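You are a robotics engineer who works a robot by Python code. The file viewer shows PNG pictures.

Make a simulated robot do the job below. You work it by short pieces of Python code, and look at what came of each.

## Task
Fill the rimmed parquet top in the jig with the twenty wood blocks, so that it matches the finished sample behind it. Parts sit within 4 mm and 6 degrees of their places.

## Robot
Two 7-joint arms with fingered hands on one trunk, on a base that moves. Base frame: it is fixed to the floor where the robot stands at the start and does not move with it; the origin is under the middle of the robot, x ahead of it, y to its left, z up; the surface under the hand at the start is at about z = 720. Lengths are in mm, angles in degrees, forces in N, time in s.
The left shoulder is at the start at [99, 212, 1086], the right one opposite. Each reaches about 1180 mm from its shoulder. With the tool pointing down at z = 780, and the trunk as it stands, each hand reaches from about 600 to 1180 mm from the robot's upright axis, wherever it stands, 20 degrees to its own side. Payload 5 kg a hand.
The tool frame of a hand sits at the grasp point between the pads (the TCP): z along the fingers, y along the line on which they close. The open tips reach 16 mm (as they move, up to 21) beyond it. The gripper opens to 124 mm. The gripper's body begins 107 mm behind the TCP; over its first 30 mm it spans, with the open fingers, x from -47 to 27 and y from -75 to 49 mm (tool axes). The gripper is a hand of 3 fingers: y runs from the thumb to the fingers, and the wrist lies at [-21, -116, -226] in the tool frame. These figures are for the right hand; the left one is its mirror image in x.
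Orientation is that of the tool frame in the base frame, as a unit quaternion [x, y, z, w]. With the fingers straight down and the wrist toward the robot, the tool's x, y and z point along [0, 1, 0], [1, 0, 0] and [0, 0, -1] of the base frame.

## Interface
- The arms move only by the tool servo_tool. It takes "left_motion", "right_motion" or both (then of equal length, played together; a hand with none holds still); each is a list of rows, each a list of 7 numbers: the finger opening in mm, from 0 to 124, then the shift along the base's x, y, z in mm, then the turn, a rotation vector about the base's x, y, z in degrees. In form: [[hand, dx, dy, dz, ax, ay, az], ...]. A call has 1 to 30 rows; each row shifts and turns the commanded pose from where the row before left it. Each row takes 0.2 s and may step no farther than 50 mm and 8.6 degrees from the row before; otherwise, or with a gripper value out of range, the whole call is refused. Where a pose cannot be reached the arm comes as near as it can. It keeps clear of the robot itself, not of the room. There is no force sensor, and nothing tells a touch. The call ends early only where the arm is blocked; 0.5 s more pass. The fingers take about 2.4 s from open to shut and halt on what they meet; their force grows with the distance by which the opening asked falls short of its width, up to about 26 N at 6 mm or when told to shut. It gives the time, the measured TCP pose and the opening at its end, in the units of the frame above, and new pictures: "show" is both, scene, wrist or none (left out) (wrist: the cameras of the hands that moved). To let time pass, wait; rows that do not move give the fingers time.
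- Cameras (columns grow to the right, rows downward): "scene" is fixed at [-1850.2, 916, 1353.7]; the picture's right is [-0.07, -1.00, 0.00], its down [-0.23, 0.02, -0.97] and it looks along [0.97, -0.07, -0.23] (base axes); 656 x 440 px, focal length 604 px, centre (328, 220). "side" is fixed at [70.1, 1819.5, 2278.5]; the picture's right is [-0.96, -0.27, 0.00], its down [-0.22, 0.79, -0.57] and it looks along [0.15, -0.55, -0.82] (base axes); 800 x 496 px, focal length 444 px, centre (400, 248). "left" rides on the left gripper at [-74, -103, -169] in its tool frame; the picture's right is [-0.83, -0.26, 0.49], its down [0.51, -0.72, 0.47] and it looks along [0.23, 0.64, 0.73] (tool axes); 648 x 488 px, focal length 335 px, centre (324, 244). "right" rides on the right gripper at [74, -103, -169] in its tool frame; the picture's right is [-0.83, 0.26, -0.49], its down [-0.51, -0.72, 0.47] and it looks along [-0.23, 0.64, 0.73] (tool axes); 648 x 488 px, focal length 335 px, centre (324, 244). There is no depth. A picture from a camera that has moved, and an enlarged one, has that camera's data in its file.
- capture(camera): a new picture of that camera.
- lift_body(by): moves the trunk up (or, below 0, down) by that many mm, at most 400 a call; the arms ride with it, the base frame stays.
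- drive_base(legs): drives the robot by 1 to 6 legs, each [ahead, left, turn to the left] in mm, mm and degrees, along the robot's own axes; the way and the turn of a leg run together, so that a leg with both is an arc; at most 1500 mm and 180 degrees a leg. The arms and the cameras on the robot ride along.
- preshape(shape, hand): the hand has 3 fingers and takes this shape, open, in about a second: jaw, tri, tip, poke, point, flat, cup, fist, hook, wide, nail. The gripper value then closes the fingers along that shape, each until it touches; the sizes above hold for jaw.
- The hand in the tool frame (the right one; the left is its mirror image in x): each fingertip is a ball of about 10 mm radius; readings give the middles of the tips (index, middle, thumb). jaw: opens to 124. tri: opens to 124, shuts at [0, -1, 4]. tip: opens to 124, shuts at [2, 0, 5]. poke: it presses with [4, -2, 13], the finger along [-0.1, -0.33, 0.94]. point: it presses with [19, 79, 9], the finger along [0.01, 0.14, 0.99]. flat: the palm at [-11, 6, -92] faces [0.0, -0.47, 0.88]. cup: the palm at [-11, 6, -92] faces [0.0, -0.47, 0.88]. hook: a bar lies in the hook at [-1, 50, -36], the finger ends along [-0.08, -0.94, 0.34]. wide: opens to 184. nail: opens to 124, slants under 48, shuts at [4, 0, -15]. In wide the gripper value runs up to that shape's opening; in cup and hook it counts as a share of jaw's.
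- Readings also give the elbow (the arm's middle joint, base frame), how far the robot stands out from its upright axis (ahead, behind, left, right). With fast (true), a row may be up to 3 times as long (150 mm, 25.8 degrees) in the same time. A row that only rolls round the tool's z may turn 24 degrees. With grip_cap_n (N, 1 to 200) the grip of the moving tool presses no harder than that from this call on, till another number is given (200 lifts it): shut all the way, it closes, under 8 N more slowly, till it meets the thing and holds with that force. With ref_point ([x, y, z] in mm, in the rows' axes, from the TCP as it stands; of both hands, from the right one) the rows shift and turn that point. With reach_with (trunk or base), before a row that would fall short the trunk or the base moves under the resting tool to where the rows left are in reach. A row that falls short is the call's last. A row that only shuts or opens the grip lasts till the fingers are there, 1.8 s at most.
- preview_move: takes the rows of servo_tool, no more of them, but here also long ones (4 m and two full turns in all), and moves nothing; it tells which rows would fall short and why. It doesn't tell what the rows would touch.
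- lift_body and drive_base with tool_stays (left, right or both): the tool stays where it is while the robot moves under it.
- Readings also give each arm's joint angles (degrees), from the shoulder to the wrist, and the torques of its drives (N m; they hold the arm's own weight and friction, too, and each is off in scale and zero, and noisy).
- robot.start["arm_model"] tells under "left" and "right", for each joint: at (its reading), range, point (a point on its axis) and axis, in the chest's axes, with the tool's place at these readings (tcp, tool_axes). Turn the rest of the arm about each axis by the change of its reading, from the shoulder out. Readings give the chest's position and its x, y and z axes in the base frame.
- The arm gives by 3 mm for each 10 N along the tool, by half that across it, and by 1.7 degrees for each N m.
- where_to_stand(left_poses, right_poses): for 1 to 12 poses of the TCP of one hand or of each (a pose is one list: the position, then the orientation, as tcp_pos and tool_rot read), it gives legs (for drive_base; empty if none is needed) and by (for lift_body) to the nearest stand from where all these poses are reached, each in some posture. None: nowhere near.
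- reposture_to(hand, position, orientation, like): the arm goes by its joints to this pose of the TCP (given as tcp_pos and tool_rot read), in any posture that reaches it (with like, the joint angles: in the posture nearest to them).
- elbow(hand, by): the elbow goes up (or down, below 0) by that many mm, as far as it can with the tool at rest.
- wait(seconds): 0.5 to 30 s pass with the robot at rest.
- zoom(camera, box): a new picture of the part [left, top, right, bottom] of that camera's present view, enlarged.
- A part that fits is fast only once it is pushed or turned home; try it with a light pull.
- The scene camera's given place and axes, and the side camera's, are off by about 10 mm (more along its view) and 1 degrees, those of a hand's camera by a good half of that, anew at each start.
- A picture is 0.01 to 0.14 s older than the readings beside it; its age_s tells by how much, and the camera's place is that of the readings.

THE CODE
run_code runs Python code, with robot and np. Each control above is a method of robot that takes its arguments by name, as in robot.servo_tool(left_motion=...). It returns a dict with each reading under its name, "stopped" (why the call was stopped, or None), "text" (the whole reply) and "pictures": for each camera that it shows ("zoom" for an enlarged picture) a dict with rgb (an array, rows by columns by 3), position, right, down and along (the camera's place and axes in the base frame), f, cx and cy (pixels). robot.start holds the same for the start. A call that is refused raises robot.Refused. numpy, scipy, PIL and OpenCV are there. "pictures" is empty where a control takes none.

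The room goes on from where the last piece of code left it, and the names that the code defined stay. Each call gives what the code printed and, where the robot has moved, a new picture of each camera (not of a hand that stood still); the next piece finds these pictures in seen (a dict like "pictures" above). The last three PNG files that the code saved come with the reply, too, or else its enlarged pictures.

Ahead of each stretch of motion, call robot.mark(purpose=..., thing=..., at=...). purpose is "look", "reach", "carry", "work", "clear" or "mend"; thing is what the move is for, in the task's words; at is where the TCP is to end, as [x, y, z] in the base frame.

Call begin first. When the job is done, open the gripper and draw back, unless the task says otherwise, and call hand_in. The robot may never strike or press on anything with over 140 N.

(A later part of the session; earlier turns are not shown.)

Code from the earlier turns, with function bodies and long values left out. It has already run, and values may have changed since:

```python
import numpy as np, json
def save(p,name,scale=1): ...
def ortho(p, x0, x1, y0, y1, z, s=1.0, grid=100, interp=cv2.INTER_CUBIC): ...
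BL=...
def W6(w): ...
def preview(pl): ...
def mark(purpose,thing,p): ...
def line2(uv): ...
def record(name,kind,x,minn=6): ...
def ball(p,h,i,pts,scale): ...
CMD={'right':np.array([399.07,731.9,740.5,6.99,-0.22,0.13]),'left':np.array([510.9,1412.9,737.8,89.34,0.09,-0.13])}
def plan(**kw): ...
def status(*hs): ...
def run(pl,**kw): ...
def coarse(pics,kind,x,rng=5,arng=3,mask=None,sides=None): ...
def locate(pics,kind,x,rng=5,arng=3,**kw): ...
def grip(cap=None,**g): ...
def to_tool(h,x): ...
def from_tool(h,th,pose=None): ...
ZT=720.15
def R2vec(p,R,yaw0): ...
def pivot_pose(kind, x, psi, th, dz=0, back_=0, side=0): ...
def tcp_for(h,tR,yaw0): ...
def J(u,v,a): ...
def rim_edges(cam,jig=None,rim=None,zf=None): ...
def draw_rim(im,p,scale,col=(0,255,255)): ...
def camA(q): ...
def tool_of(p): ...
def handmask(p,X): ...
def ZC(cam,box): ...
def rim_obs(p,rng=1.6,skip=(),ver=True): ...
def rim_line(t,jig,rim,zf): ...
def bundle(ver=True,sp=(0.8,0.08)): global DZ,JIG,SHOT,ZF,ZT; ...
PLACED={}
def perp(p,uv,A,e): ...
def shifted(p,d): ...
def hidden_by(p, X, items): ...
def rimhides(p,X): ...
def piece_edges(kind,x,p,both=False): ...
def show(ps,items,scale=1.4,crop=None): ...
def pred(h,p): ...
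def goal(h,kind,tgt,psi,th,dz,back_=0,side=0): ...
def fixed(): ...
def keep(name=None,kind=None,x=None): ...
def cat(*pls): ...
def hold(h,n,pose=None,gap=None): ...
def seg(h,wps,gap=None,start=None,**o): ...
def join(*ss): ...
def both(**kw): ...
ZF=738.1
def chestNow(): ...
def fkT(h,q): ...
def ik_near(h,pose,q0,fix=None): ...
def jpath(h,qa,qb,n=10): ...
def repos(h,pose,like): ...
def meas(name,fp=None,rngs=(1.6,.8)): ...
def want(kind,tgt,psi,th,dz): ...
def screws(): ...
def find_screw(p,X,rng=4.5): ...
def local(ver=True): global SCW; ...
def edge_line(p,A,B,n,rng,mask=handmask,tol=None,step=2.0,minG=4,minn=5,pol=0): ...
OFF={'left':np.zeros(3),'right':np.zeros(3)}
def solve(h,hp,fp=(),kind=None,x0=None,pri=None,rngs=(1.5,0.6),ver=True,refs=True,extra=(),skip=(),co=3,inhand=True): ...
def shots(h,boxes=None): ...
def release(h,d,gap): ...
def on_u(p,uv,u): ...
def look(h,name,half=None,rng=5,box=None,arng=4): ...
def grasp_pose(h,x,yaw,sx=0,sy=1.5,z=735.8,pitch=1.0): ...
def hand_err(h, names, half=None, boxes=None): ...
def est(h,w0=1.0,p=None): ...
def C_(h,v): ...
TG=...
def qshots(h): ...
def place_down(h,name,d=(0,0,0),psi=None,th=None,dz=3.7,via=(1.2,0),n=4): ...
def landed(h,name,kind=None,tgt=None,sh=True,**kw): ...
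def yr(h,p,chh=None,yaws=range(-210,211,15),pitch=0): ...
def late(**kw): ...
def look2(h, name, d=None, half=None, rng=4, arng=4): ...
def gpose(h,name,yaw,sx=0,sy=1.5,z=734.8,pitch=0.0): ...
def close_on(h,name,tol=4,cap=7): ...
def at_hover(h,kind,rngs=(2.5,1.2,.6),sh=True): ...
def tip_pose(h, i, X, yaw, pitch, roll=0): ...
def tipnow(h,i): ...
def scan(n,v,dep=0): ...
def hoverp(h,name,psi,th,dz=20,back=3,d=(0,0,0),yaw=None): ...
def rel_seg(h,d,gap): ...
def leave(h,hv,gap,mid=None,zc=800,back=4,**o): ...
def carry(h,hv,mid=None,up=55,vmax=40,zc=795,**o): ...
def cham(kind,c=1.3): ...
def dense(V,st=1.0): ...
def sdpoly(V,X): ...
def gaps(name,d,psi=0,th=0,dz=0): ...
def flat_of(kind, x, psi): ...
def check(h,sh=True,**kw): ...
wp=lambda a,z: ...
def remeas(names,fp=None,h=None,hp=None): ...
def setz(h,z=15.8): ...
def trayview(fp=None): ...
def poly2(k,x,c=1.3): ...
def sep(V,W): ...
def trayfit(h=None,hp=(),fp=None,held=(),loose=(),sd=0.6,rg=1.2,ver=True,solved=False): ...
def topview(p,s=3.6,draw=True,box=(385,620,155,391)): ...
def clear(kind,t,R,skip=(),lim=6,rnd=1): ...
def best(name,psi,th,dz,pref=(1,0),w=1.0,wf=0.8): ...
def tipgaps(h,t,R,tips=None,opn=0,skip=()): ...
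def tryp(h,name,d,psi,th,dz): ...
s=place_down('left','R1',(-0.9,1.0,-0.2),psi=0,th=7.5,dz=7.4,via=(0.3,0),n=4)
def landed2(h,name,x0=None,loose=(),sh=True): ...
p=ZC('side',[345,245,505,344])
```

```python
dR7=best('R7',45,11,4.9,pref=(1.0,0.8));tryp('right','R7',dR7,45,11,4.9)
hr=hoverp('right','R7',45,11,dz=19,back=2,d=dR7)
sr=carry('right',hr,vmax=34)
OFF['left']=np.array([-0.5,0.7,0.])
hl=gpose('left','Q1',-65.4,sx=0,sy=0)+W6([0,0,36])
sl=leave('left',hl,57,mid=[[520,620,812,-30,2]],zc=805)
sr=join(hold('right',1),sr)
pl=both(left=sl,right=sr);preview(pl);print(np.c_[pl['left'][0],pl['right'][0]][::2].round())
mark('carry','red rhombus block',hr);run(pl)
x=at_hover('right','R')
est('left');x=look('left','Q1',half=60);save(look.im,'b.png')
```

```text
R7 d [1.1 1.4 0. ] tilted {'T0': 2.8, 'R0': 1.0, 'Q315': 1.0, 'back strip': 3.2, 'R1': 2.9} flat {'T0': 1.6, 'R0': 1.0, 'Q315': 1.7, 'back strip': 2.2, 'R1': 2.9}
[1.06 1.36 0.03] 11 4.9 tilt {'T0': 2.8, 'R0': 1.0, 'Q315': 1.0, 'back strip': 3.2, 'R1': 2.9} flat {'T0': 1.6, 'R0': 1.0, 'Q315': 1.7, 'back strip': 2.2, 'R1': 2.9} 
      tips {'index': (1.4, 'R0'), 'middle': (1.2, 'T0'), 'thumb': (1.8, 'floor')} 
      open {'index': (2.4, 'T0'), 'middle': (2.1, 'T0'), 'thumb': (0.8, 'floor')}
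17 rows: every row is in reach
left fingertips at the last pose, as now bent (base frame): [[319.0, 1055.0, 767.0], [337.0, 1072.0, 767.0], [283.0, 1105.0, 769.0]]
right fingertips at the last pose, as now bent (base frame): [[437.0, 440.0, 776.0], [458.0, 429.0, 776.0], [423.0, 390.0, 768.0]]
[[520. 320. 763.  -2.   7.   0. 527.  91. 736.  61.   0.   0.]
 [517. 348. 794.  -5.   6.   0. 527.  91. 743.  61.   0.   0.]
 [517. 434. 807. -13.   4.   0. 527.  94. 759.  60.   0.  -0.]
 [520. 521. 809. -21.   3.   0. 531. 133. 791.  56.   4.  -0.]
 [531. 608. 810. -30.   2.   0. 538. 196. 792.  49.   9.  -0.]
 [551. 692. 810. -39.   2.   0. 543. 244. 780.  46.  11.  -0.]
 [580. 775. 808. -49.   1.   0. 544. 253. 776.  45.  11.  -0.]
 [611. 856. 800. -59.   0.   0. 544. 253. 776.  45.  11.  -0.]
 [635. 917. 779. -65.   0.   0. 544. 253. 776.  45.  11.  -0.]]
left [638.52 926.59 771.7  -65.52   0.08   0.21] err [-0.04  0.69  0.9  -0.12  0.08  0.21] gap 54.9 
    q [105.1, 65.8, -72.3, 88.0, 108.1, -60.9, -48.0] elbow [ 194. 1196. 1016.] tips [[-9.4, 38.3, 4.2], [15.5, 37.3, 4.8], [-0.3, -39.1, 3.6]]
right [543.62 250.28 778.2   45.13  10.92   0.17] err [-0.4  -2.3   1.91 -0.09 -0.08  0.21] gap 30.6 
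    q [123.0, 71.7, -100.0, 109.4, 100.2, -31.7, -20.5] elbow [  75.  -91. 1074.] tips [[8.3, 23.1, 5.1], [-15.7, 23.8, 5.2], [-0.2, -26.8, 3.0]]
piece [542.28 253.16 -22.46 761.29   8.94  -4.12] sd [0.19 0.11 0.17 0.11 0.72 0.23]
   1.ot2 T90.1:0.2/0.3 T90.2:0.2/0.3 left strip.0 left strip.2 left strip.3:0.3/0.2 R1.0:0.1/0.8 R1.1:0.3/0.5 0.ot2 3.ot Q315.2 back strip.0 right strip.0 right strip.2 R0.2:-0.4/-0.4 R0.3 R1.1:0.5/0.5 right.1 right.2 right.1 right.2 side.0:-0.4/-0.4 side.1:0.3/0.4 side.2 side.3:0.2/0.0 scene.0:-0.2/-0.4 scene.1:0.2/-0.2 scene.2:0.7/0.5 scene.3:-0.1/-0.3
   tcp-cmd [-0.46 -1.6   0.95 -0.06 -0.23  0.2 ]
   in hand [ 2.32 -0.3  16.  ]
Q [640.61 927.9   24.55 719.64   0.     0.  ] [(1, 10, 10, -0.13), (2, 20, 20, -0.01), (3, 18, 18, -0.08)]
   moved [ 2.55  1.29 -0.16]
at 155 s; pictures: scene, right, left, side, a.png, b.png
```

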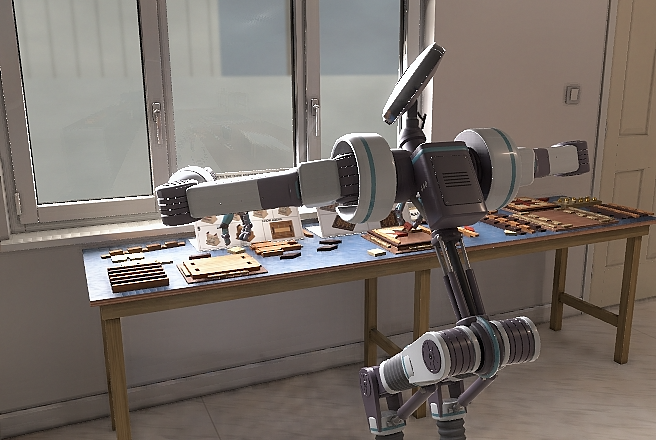

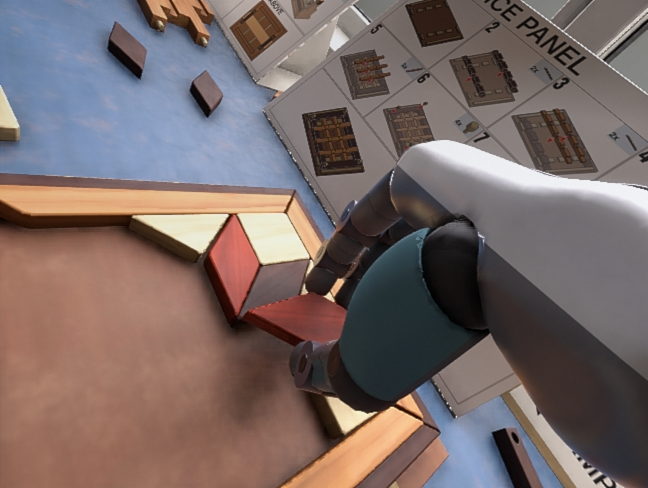

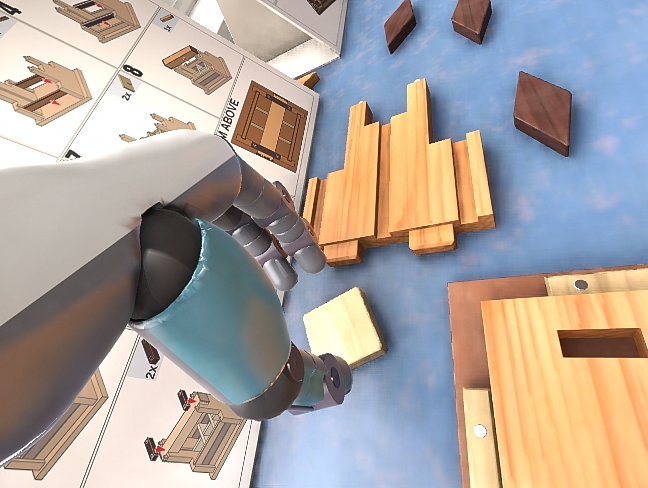

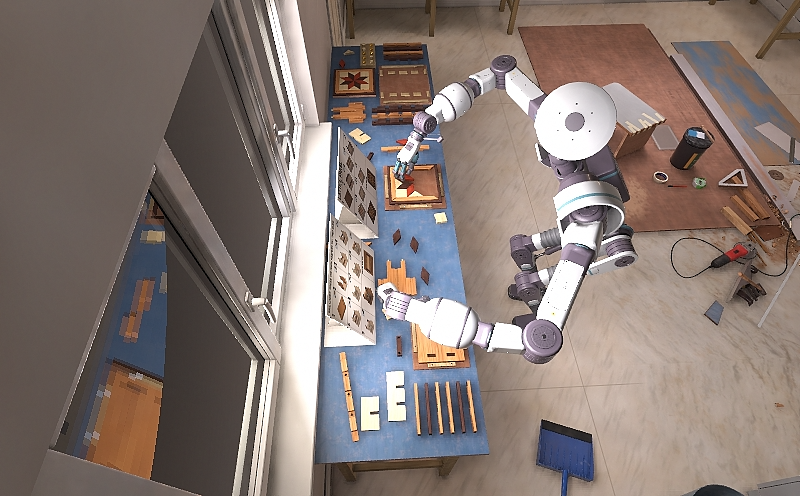

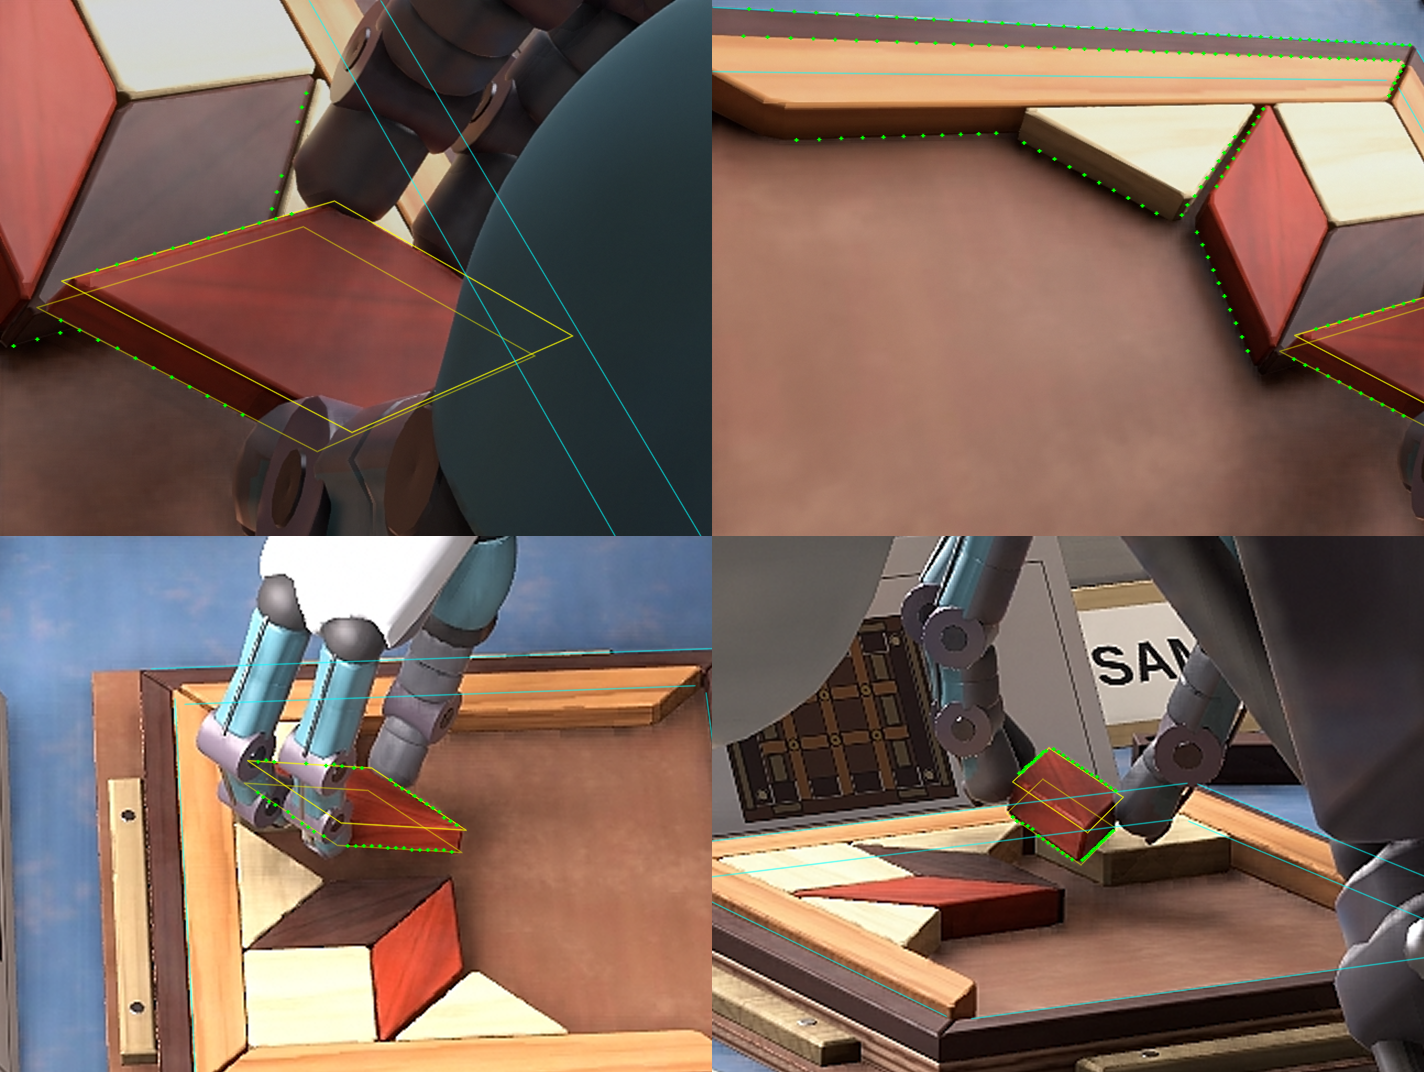

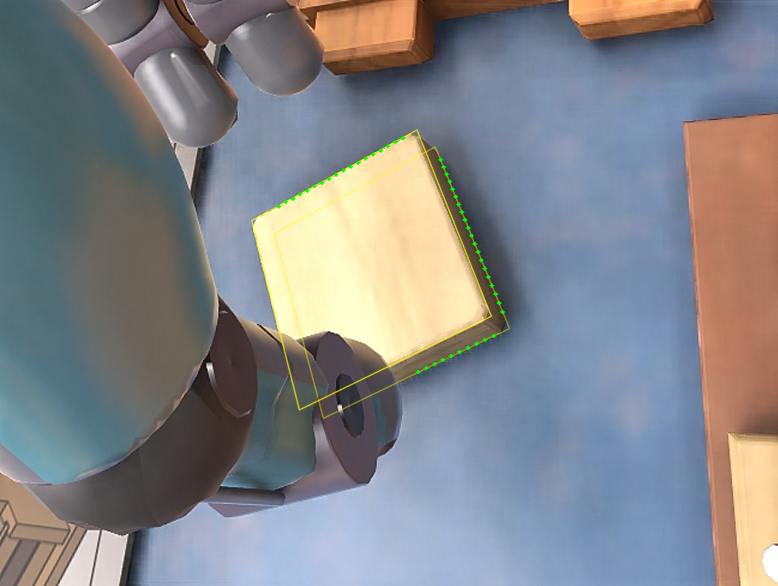

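```python
s=place_down('right','R7',(0.9,1.0,0),psi=45,th=10.5,dz=5.4,via=(0.3,0),n=4)
mark('carry','red rhombus block',s[0][-1]);run({'right':s})
x,e=check('right');print(tipgaps('right',*solve.tool))
```

```text
right [546.81 253.42 761.4   45.18  11.9    0.51] err [ 0.39 -0.59  0.64 -0.04  0.24  0.18] gap 30.9 
    q [120.8, 71.3, -99.7, 108.4, 101.2, -29.4, -22.5] elbow [  77.  -89. 1066.] tips [[8.3, 23.1, 5.1], [-15.7, 23.8, 5.2], [-0.2, -26.8, 3.0]]
piece [545.49 254.53 -22.69 744.73   9.34  -4.85] sd [0.23 0.13 0.19 0.13 0.77 0.27]
   1.ot2 T90.1:0.2/0.3 T90.2:0.4/0.5 left strip.0 left strip.2 left strip.3 R1.0:0.1/0.8 R1.1:0.3/0.5 0.ot2 3.ot Q315.2:0.2/0.3 back strip.0 right strip.0 right strip.2 right.1 right.2:-0.0/-0.3 right.1 right.2:0.0/-0.2 side.0:-0.6/-1.6 side.2 side.3 scene.0:-0.2/-0.6 scene.2:1.0/0.6 scene.3:-0.1/-0.3
   tcp-cmd [ 0.3  -1.71  0.01 -0.13  0.16  0.1 ]
   off [ 0.81 -0.11 -0.26 -1.06]
   gaps now {'T0': 2.1, 'R0': 1.4, 'Q315': 0.3, 'back strip': 2.2, 'R1': 2.9}  flat [547.4 256.1 -22.7] {'T0': 1.5, 'R0': 1.4, 'Q315': 1.1, 'back strip': 1.5, 'R1': 2.9}
{'index': (1.1, 'T0'), 'middle': (1.0, 'T0'), 'thumb': (0.7, 'floor')}
at 157 s; pictures: scene, right, side, a.png
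```

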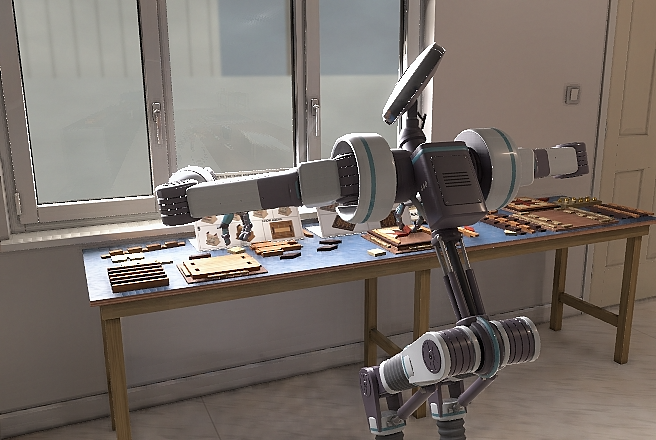

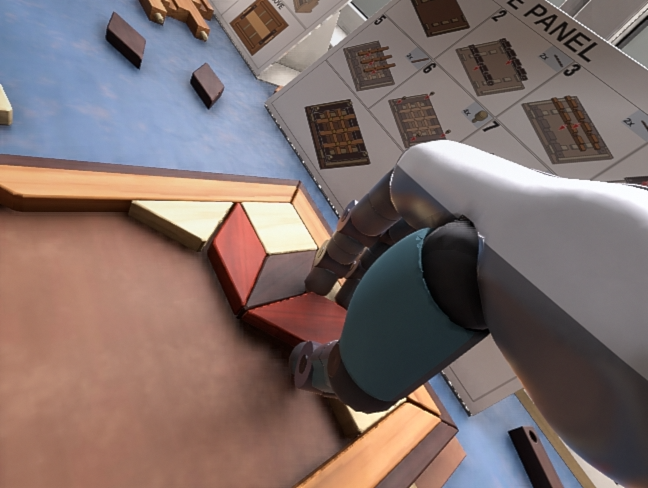

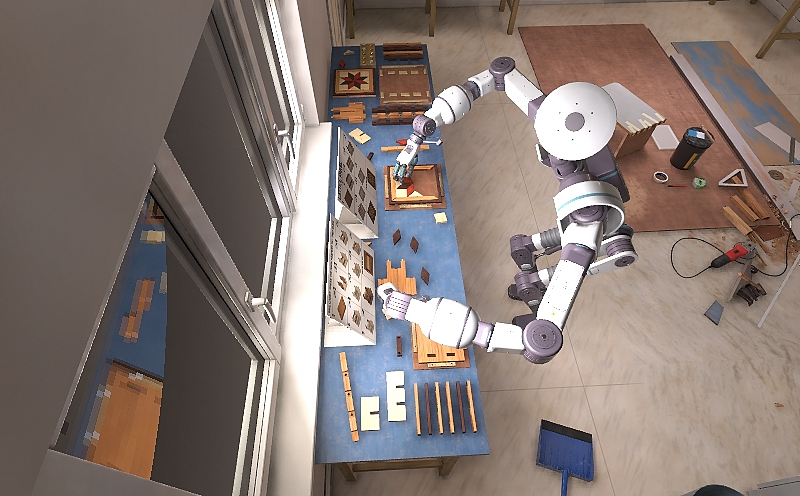

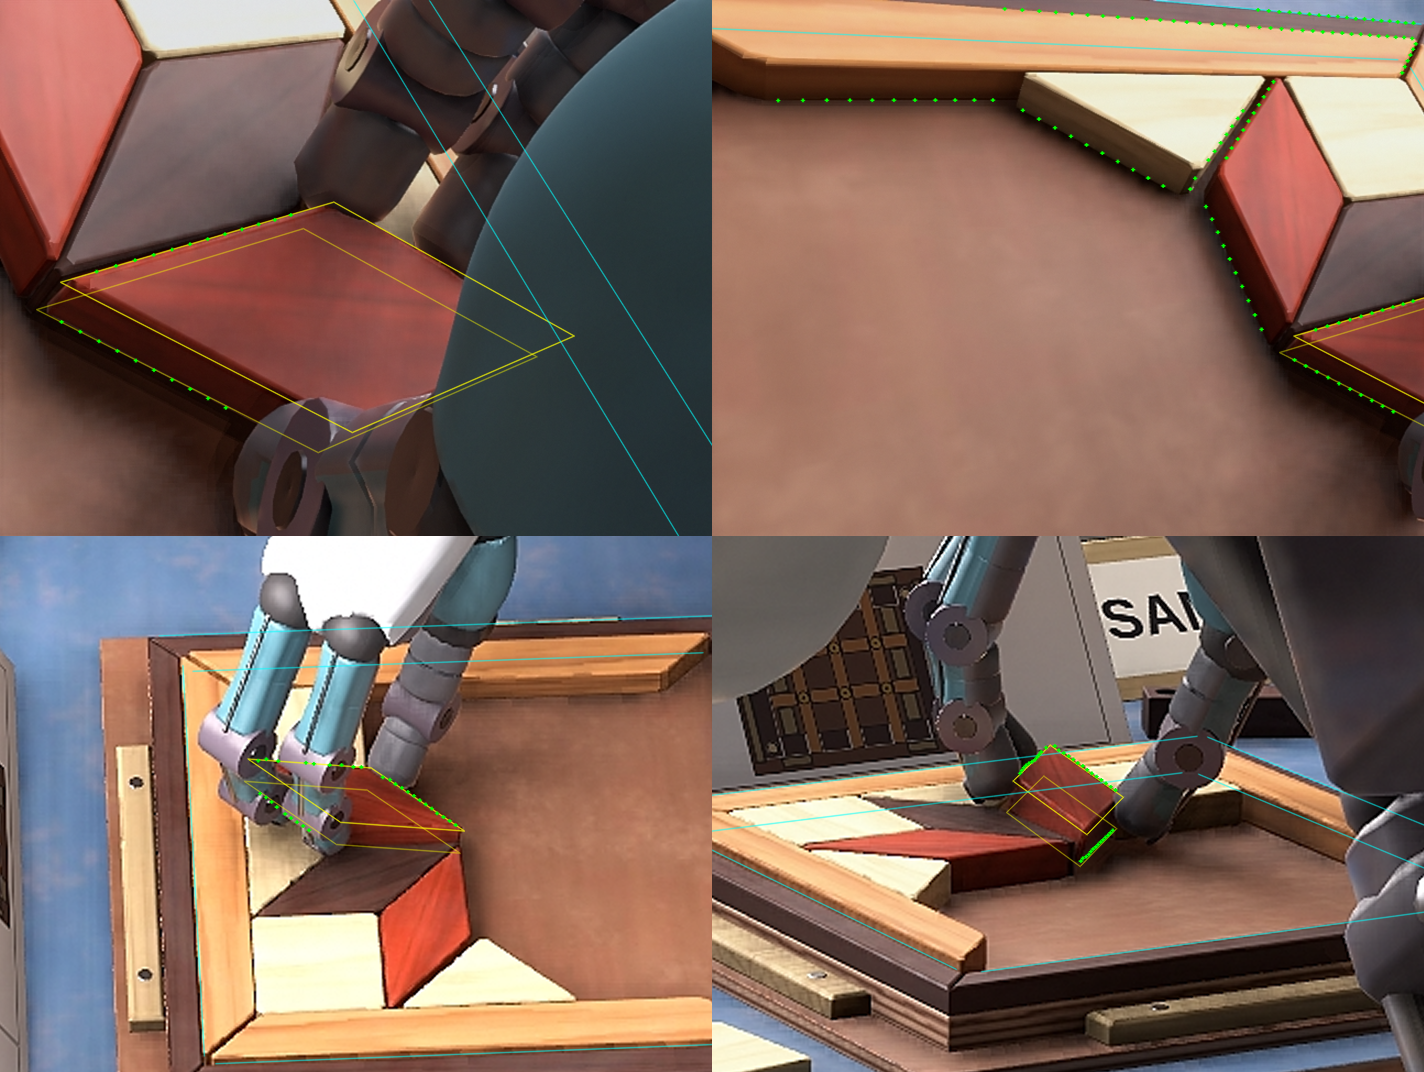

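```python
release('right',[0,0,0],40)
y=landed2('right','R7',x0=np.array([547,256,-22.6]))
save(np.hstack([topview(trayfit.ps[0]),topview(trayfit.ps[-2])]),'b.png')
```

```text
right [548.28 252.18 761.3   45.18  11.79   0.48] err [ 1.86 -1.83  0.54 -0.04  0.13  0.15] gap 41.0 
    q [120.8, 71.2, -99.8, 108.3, 101.2, -29.6, -22.4] elbow [  78.  -89. 1063.] tips [[8.3, 27.9, 5.3], [-15.9, 28.6, 4.9], [0.0, -31.3, 3.1]]
piece [546.54 255.51 -20.7  737.69  -0.51  -1.28] sd [0.19 0.14 0.17 0.12 0.58 0.23]
   1.ot2 T90.1:0.3/0.3 T90.2:0.5/0.6 left strip.0 left strip.2 left strip.3 R1.0:0.1/0.8 R1.1:0.3/0.5 0.ot2 3.ot Q315.2:0.4/0.3 back strip.0 right strip.0 right strip.2:0.2/0.1 right.1 right.2 right.0 right.0 right.1 right.2 side.2:0.0/0.3 side.3:-1.2/-0.2 scene.0:-0.4/-0.6 scene.2:0.8/0.7 scene.3
   tcp-cmd [ 0.03 -1.76 -0.8  -0.14 -0.11  0.19]
Q45          off [ 1.8  1.5 -0.1] moved [0. 0. 0.] 
T0           off [ 1.8  1.9 -0.1] moved [0. 0. 0.] 
R0           off [0.5 1.7 0.6] moved [ 0.2 -0.2  0.3] 
Q315         off [ 1.7  0.1 -0.5] moved [ 0.4 -0.   0.2] ri2 si2 sc2
T90          off [-2.5  1.1  0.2] moved [ 0.3  0.3 -0.1] ri1 si1 sc1
left strip   off [ 0.5  0.8 -0. ] moved [ 0.2 -0.  -0. ] ri2 si1 si2 sc2
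back strip   off [ 1.  -0.1  0. ] moved [-0.  0.  0.] 
right strip  off [-0.3 -0.4  0. ] moved [-0.3 -0.2 -0. ] ri2 si2 si3 sc2
R1           off [2.2 2.5 0.9] moved [0.4 0.2 0.4] ri1 si1 sc1
R7           off [1.1 0.2 2.4] moved [0.1 0.1 0.7] ri2 ri2 si2 sc2
at 158 s; pictures: scene, right, side, a.png, b.png
```

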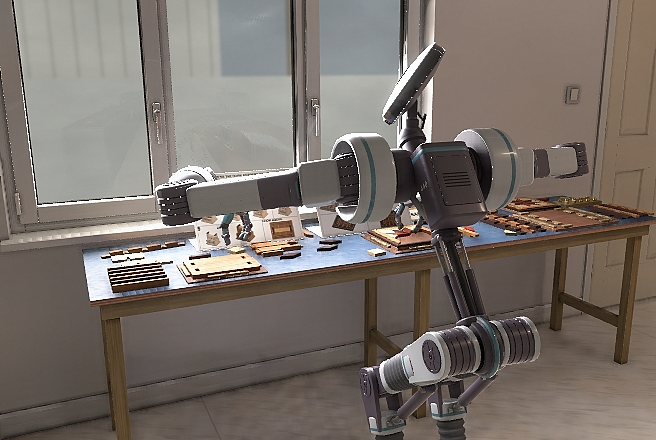

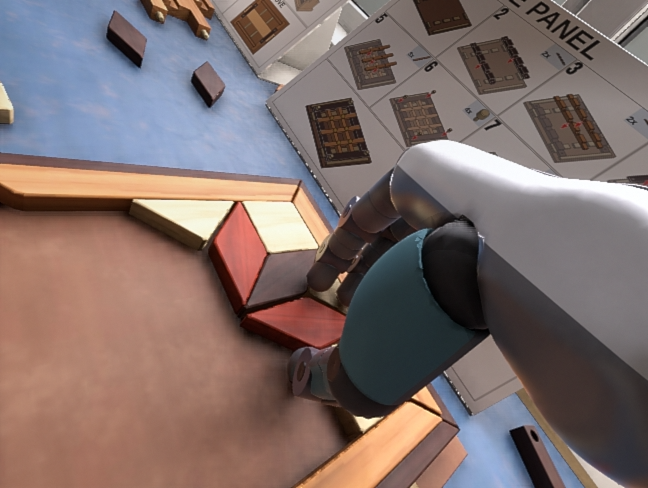

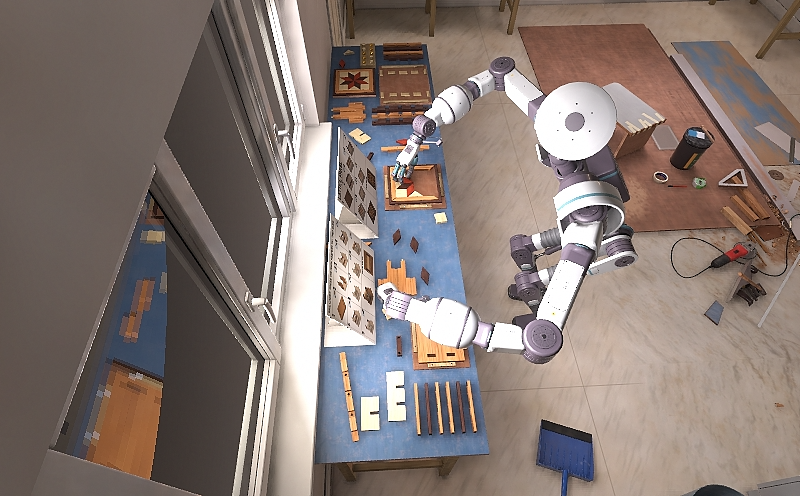

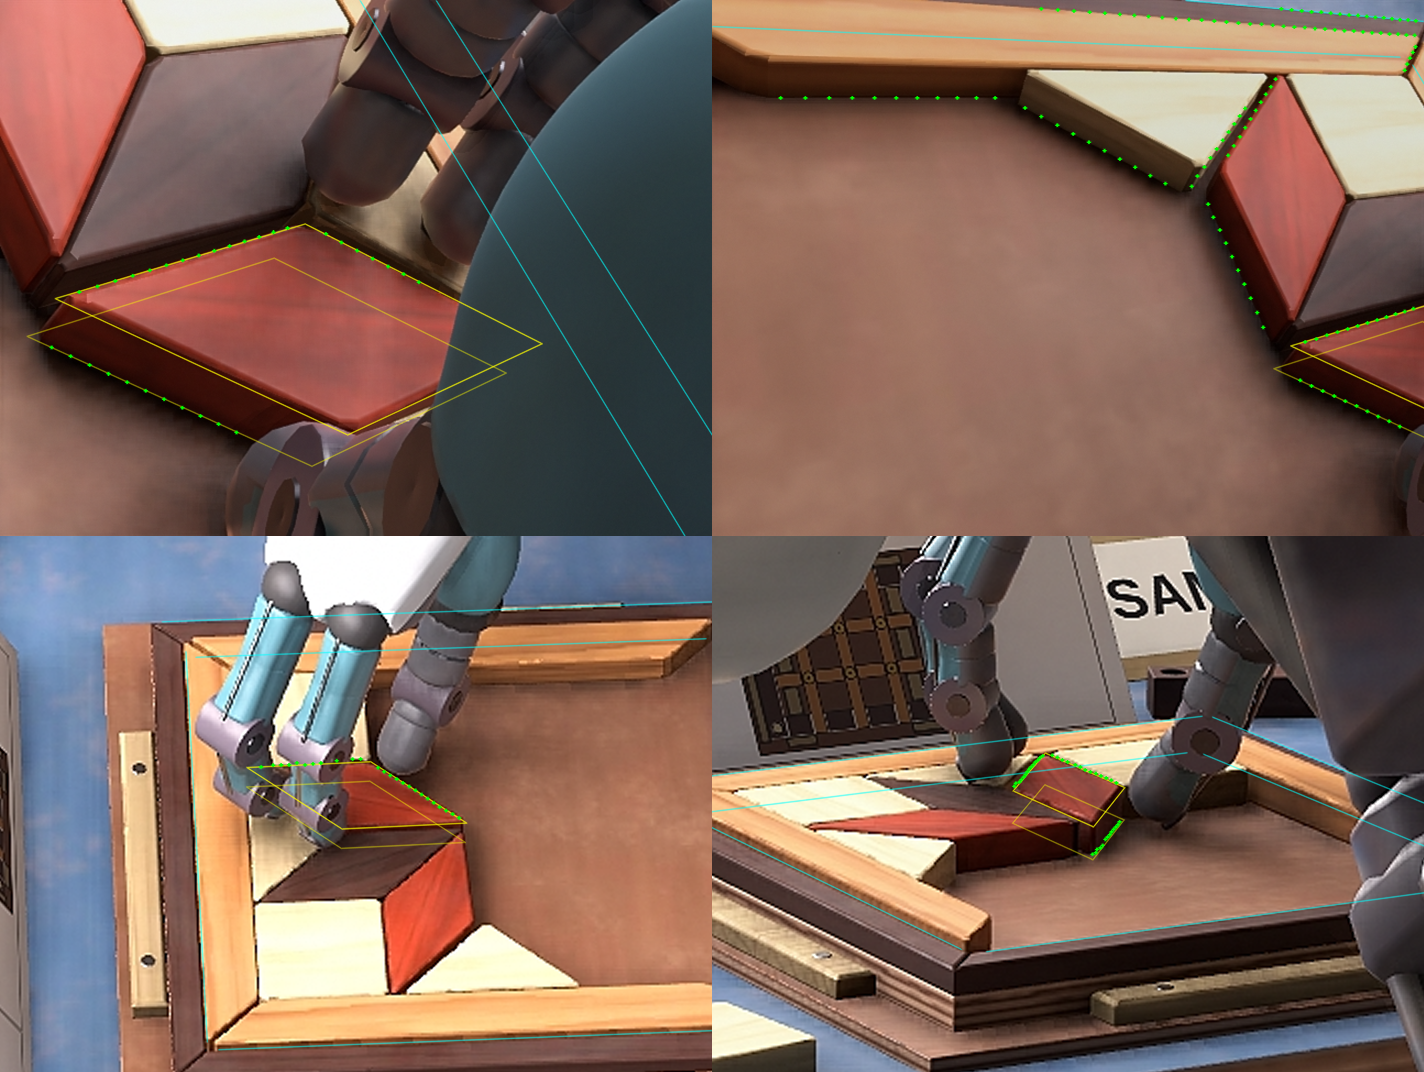

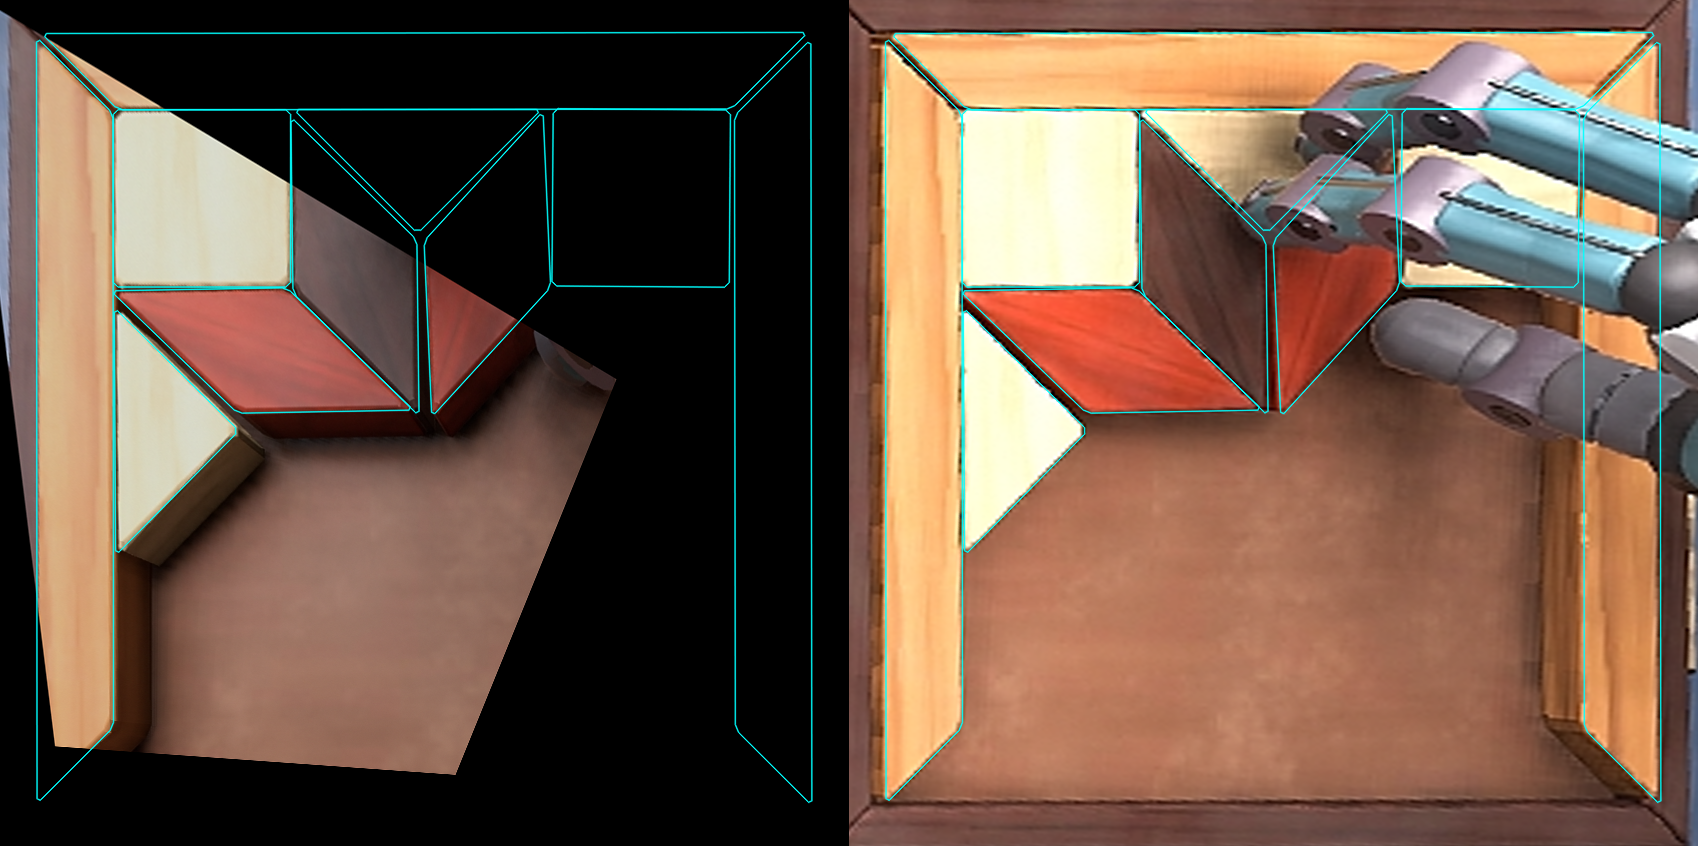

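```python
OFF['right']=np.array([0.,-1.5,-1.0])
hr=gpose('right','T3',98.8,sx=3.5,sy=0)+W6([0,0,34])
sr=leave('right',hr,35,zc=805);pl={'right':sr};preview(pl)
mark('reach','triangle block',hr);run(pl)
est('right');x=look('right','T3',half=55);save(look.im,'a.png')
p=ZC('side',[362,86,496,169]);ph=ZC('right',[0,0,648,488])
save(np.hstack([ortho(p,360,480,-210,-90,ZT,4.5,10),ortho(p,360,480,-210,-90,ZT+20,4.5,10),ortho(ph,360,480,-210,-90,ZT+20,4.5,10)]),'b.png')
```

```text
12 rows: every row is in reach
right fingertips at the last pose, as now bent (base frame): [[410.0, 27.0, 765.0], [430.0, 39.0, 765.0], [444.0, -22.0, 767.0]]
right [ 408.95 -135.81  769.2    98.8     0.53    0.22] err [ 1.12 -3.52 -0.6   0.    0.53  0.22] gap 36.1 
    q [120.3, 76.2, -94.2, 65.1, 127.0, -96.5, -114.9] elbow [  36.  -97. 1068.] tips [[7.9, 26.5, 5.2], [-16.5, 28.8, 5.0], [-0.9, -29.1, 2.9]]
T [ 409.73 -133.11  -82.04  719.64    0.      0.  ] [(0, 16, 16, -0.08), (1, 9, 9, -0.03), (2, 20, 20, -0.0)]
   moved [-1.56  0.15 -0.8 ]
at 161 s; pictures: scene, right, side, a.png, b.png
```

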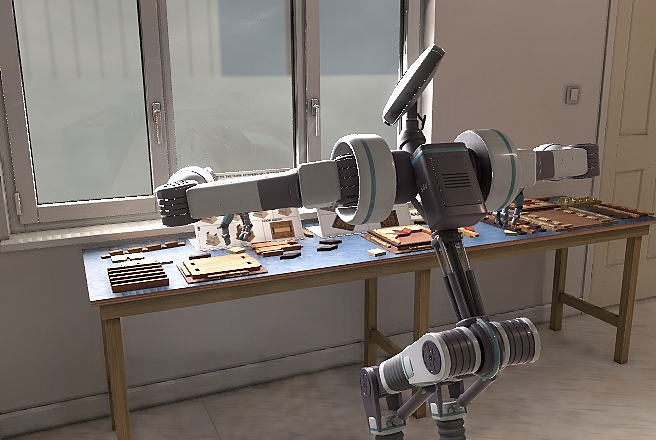

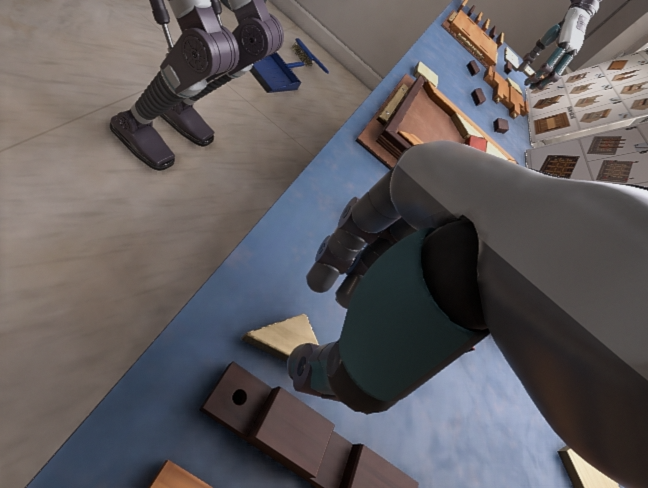

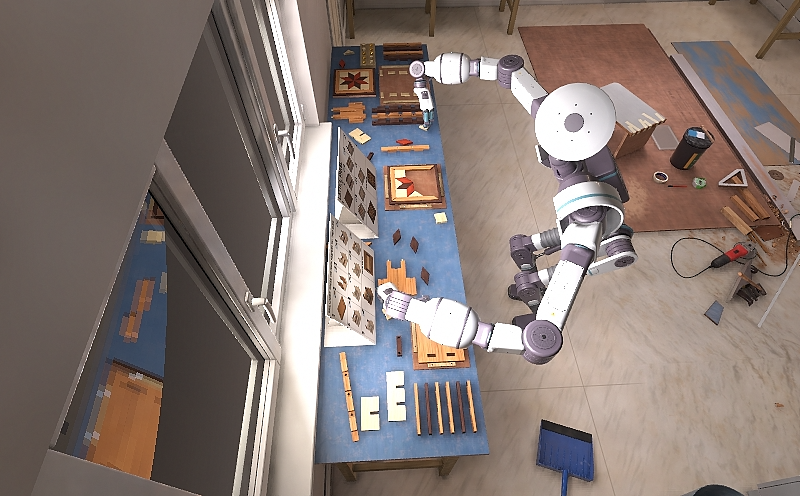

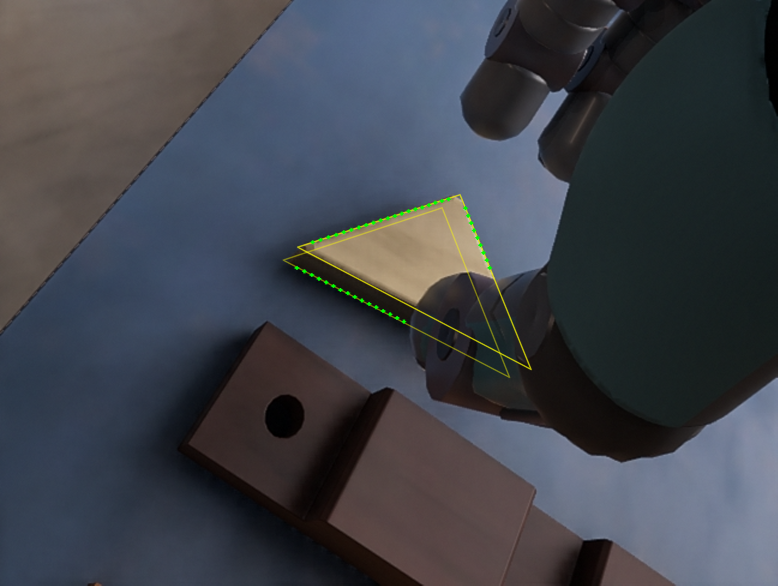

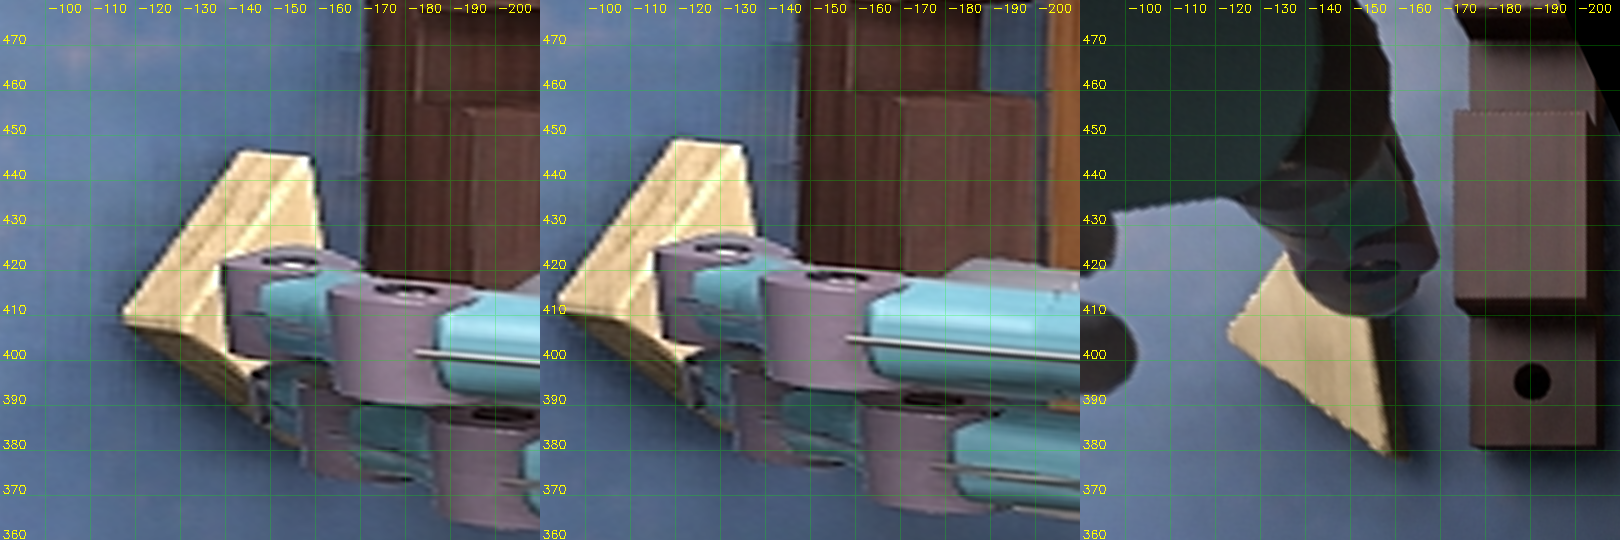

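```python
print(OFF['right']);yw=98.0
w1=gpose('right','T3',yw,sx=1,sy=3.0,z=741.8);w2=gpose('right','T3',yw,sx=1,sy=13.2,z=741.0);w3=gpose('right','T3',yw,sx=3.5,sy=8.8,z=734.6)
s1=seg('right',[w1],n=4);s2=seg('right',[w2],n=3,start=w1);s3=seg('right',[w3],n=2,start=w2)
mark('reach','triangle block',w3)
run({'right':join(s1,hold('right',1,w1),s2,hold('right',1,w2),s3)})
BL['T3']=('T',BL['T3'][1]+W6([-1.1,8]))
x=look('right','T3',rng=5,arng=8);save(look.im,'a.png')
```

```text
[ 0.88 -2.75 -0.67]
right [ 405.41 -122.98  736.2    98.22    0.08   -0.14] err [ 1.25 -0.85  0.93  0.22  0.08 -0.14] gap 36.1 
    q [116.7, 76.9, -93.8, 67.7, 127.2, -92.1, -115.0] elbow [  32.  -99. 1059.] tips [[7.9, 26.5, 5.2], [-16.5, 28.8, 5.0], [-0.1, -28.8, 3.1]]
T [ 408.31 -122.46  -83.53  719.64    0.      0.  ] [(0, 11, 11, -0.02), (1, 2, 2, -0.07), (2, 20, 20, -0.0)]
   moved [-0.32  2.65 -1.49]
at 164 s; pictures: scene, right, side, a.png
```

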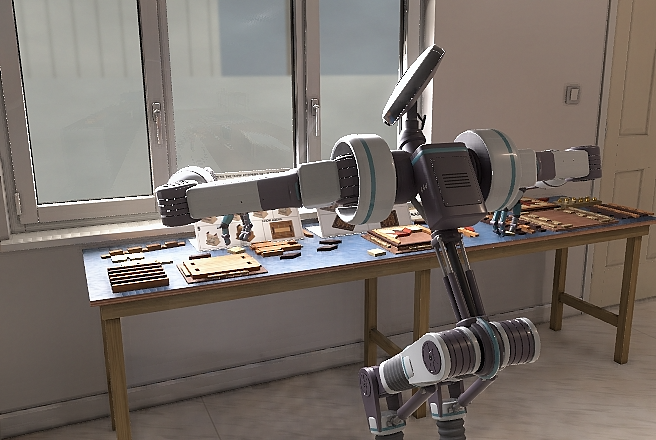

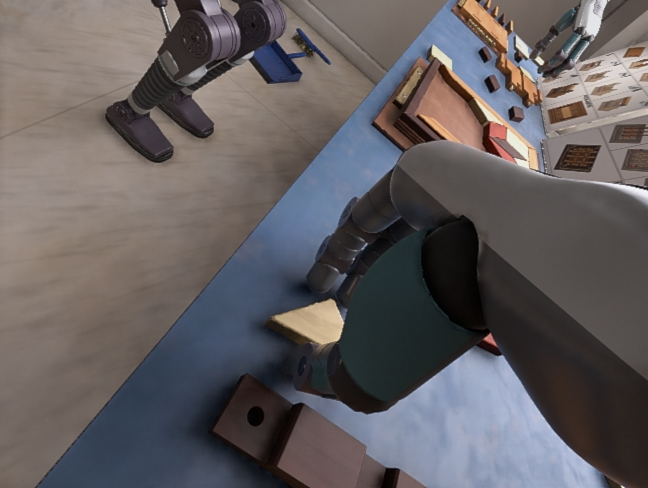

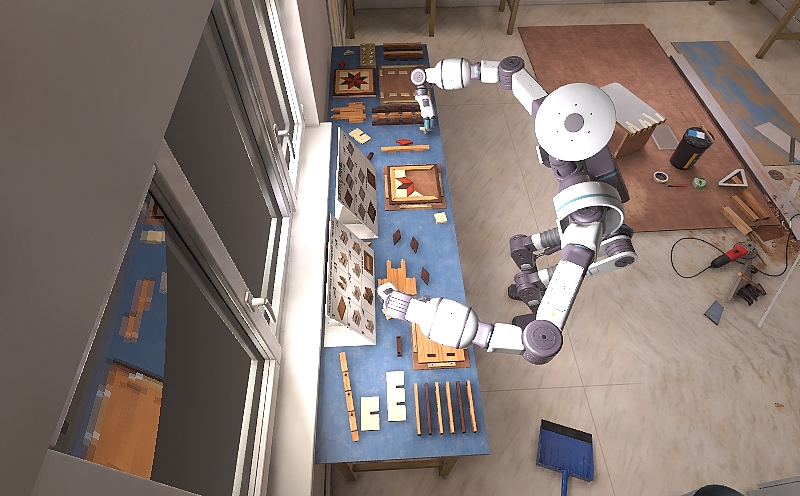

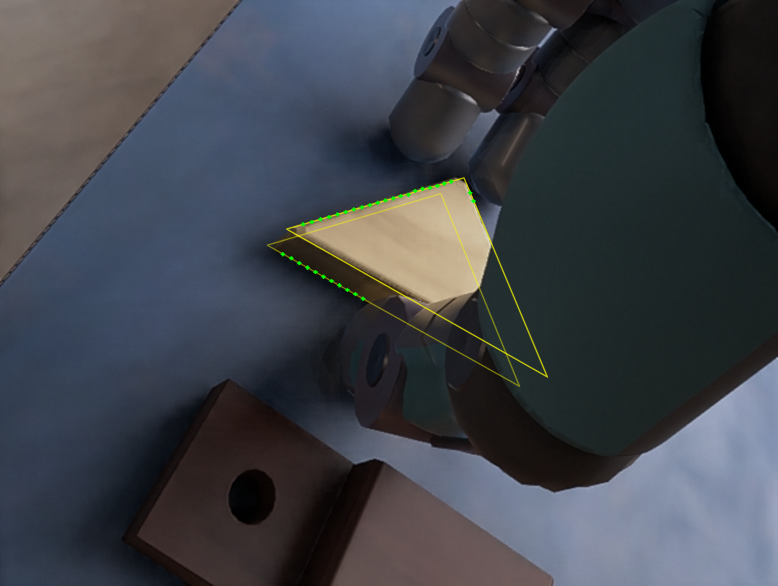

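```python
ok=close_on('right','T3');save(look.im,'b.png')
if ok:
    setz('right',15.5);OFF['right']=np.array([0.,-1.6,-0.6])
    hr=hoverp('right','T270',-90,14,dz=19,back=3,d=(-2,-0.2,0),yaw=90);print(hr.round(1))
    pl={'right':carry('right',hr)};preview(pl)
    mark('carry','triangle block',hr);run(pl)
    x=at_hover('right','T')
```

```text
T [ 408.32 -122.5   -83.6   719.64    0.      0.  ] [(0, 11, 11, -0.02), (1, 2, 2, -0.14), (2, 19, 20, -0.0)]
   moved [ 0.01 -0.04 -0.07]
right [ 403.89 -123.41  737.1    98.22   -0.03   -0.11] err [-0.27 -1.28  1.83  0.22 -0.03 -0.11] gap 25.3 
    q [116.7, 76.9, -93.8, 67.7, 127.1, -92.1, -115.0] elbow [  32. -100. 1059.] tips [[8.1, 21.0, 5.1], [-15.9, 20.8, 4.2], [-0.1, -24.5, 4.3]]
T [ 407.97 -120.98  -82.33  719.64    0.      0.  ] [(0, 9, 9, -0.0), (2, 12, 13, -0.02)]
   moved [-0.35  1.52  1.27]
   in hand [-3.45  3.45 14.96]
[497.5 210.6 777.1  90.4 -14.    0.1]
14 rows: every row is in reach
right fingertips at the last pose, as now bent (base frame): [[390.0, 375.0, 767.0], [413.0, 382.0, 767.0], [412.0, 335.0, 779.0]]
right [497.62 208.4  776.9   90.35 -14.01   0.51] err [ 0.12 -2.22 -0.16 -0.07 -0.01  0.41] gap 20.4 
    q [123.8, 63.5, -95.0, 100.9, 108.1, -71.6, -60.8] elbow [ 138.  -61. 1075.] tips [[9.2, 17.5, 4.8], [-16.2, 19.5, 4.8], [-0.7, -20.8, 2.8]]
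piece [502.76 212.67 -93.14 758.74   0.13 -17.52] sd [0.17 0.17 0.28 0.25 0.43 1.21]
   2.ib 2.ot 3.ot right strip.2:-0.2/-0.3 right strip.3:0.3/-0.0 0.ot 3.ot back strip.0 right strip.1 right strip.2:-0.2/-0.2 3.ot right strip.2:-0.3/-0.3 right.0 right.2 right.0 right.2 side.0:0.1/0.4 side.1:0.1/-0.4 side.2:-0.1/0.3 scene.0 scene.2:0.3/-0.1 screw:0.3 screw:0.4 screw:0.6
   tcp-cmd [ 0.87 -1.32 -1.09 -0.09  0.04  0.47]
   in hand [-4.38  3.77 16.19]
at 168 s; pictures: scene, right, side, b.png, a.png
```

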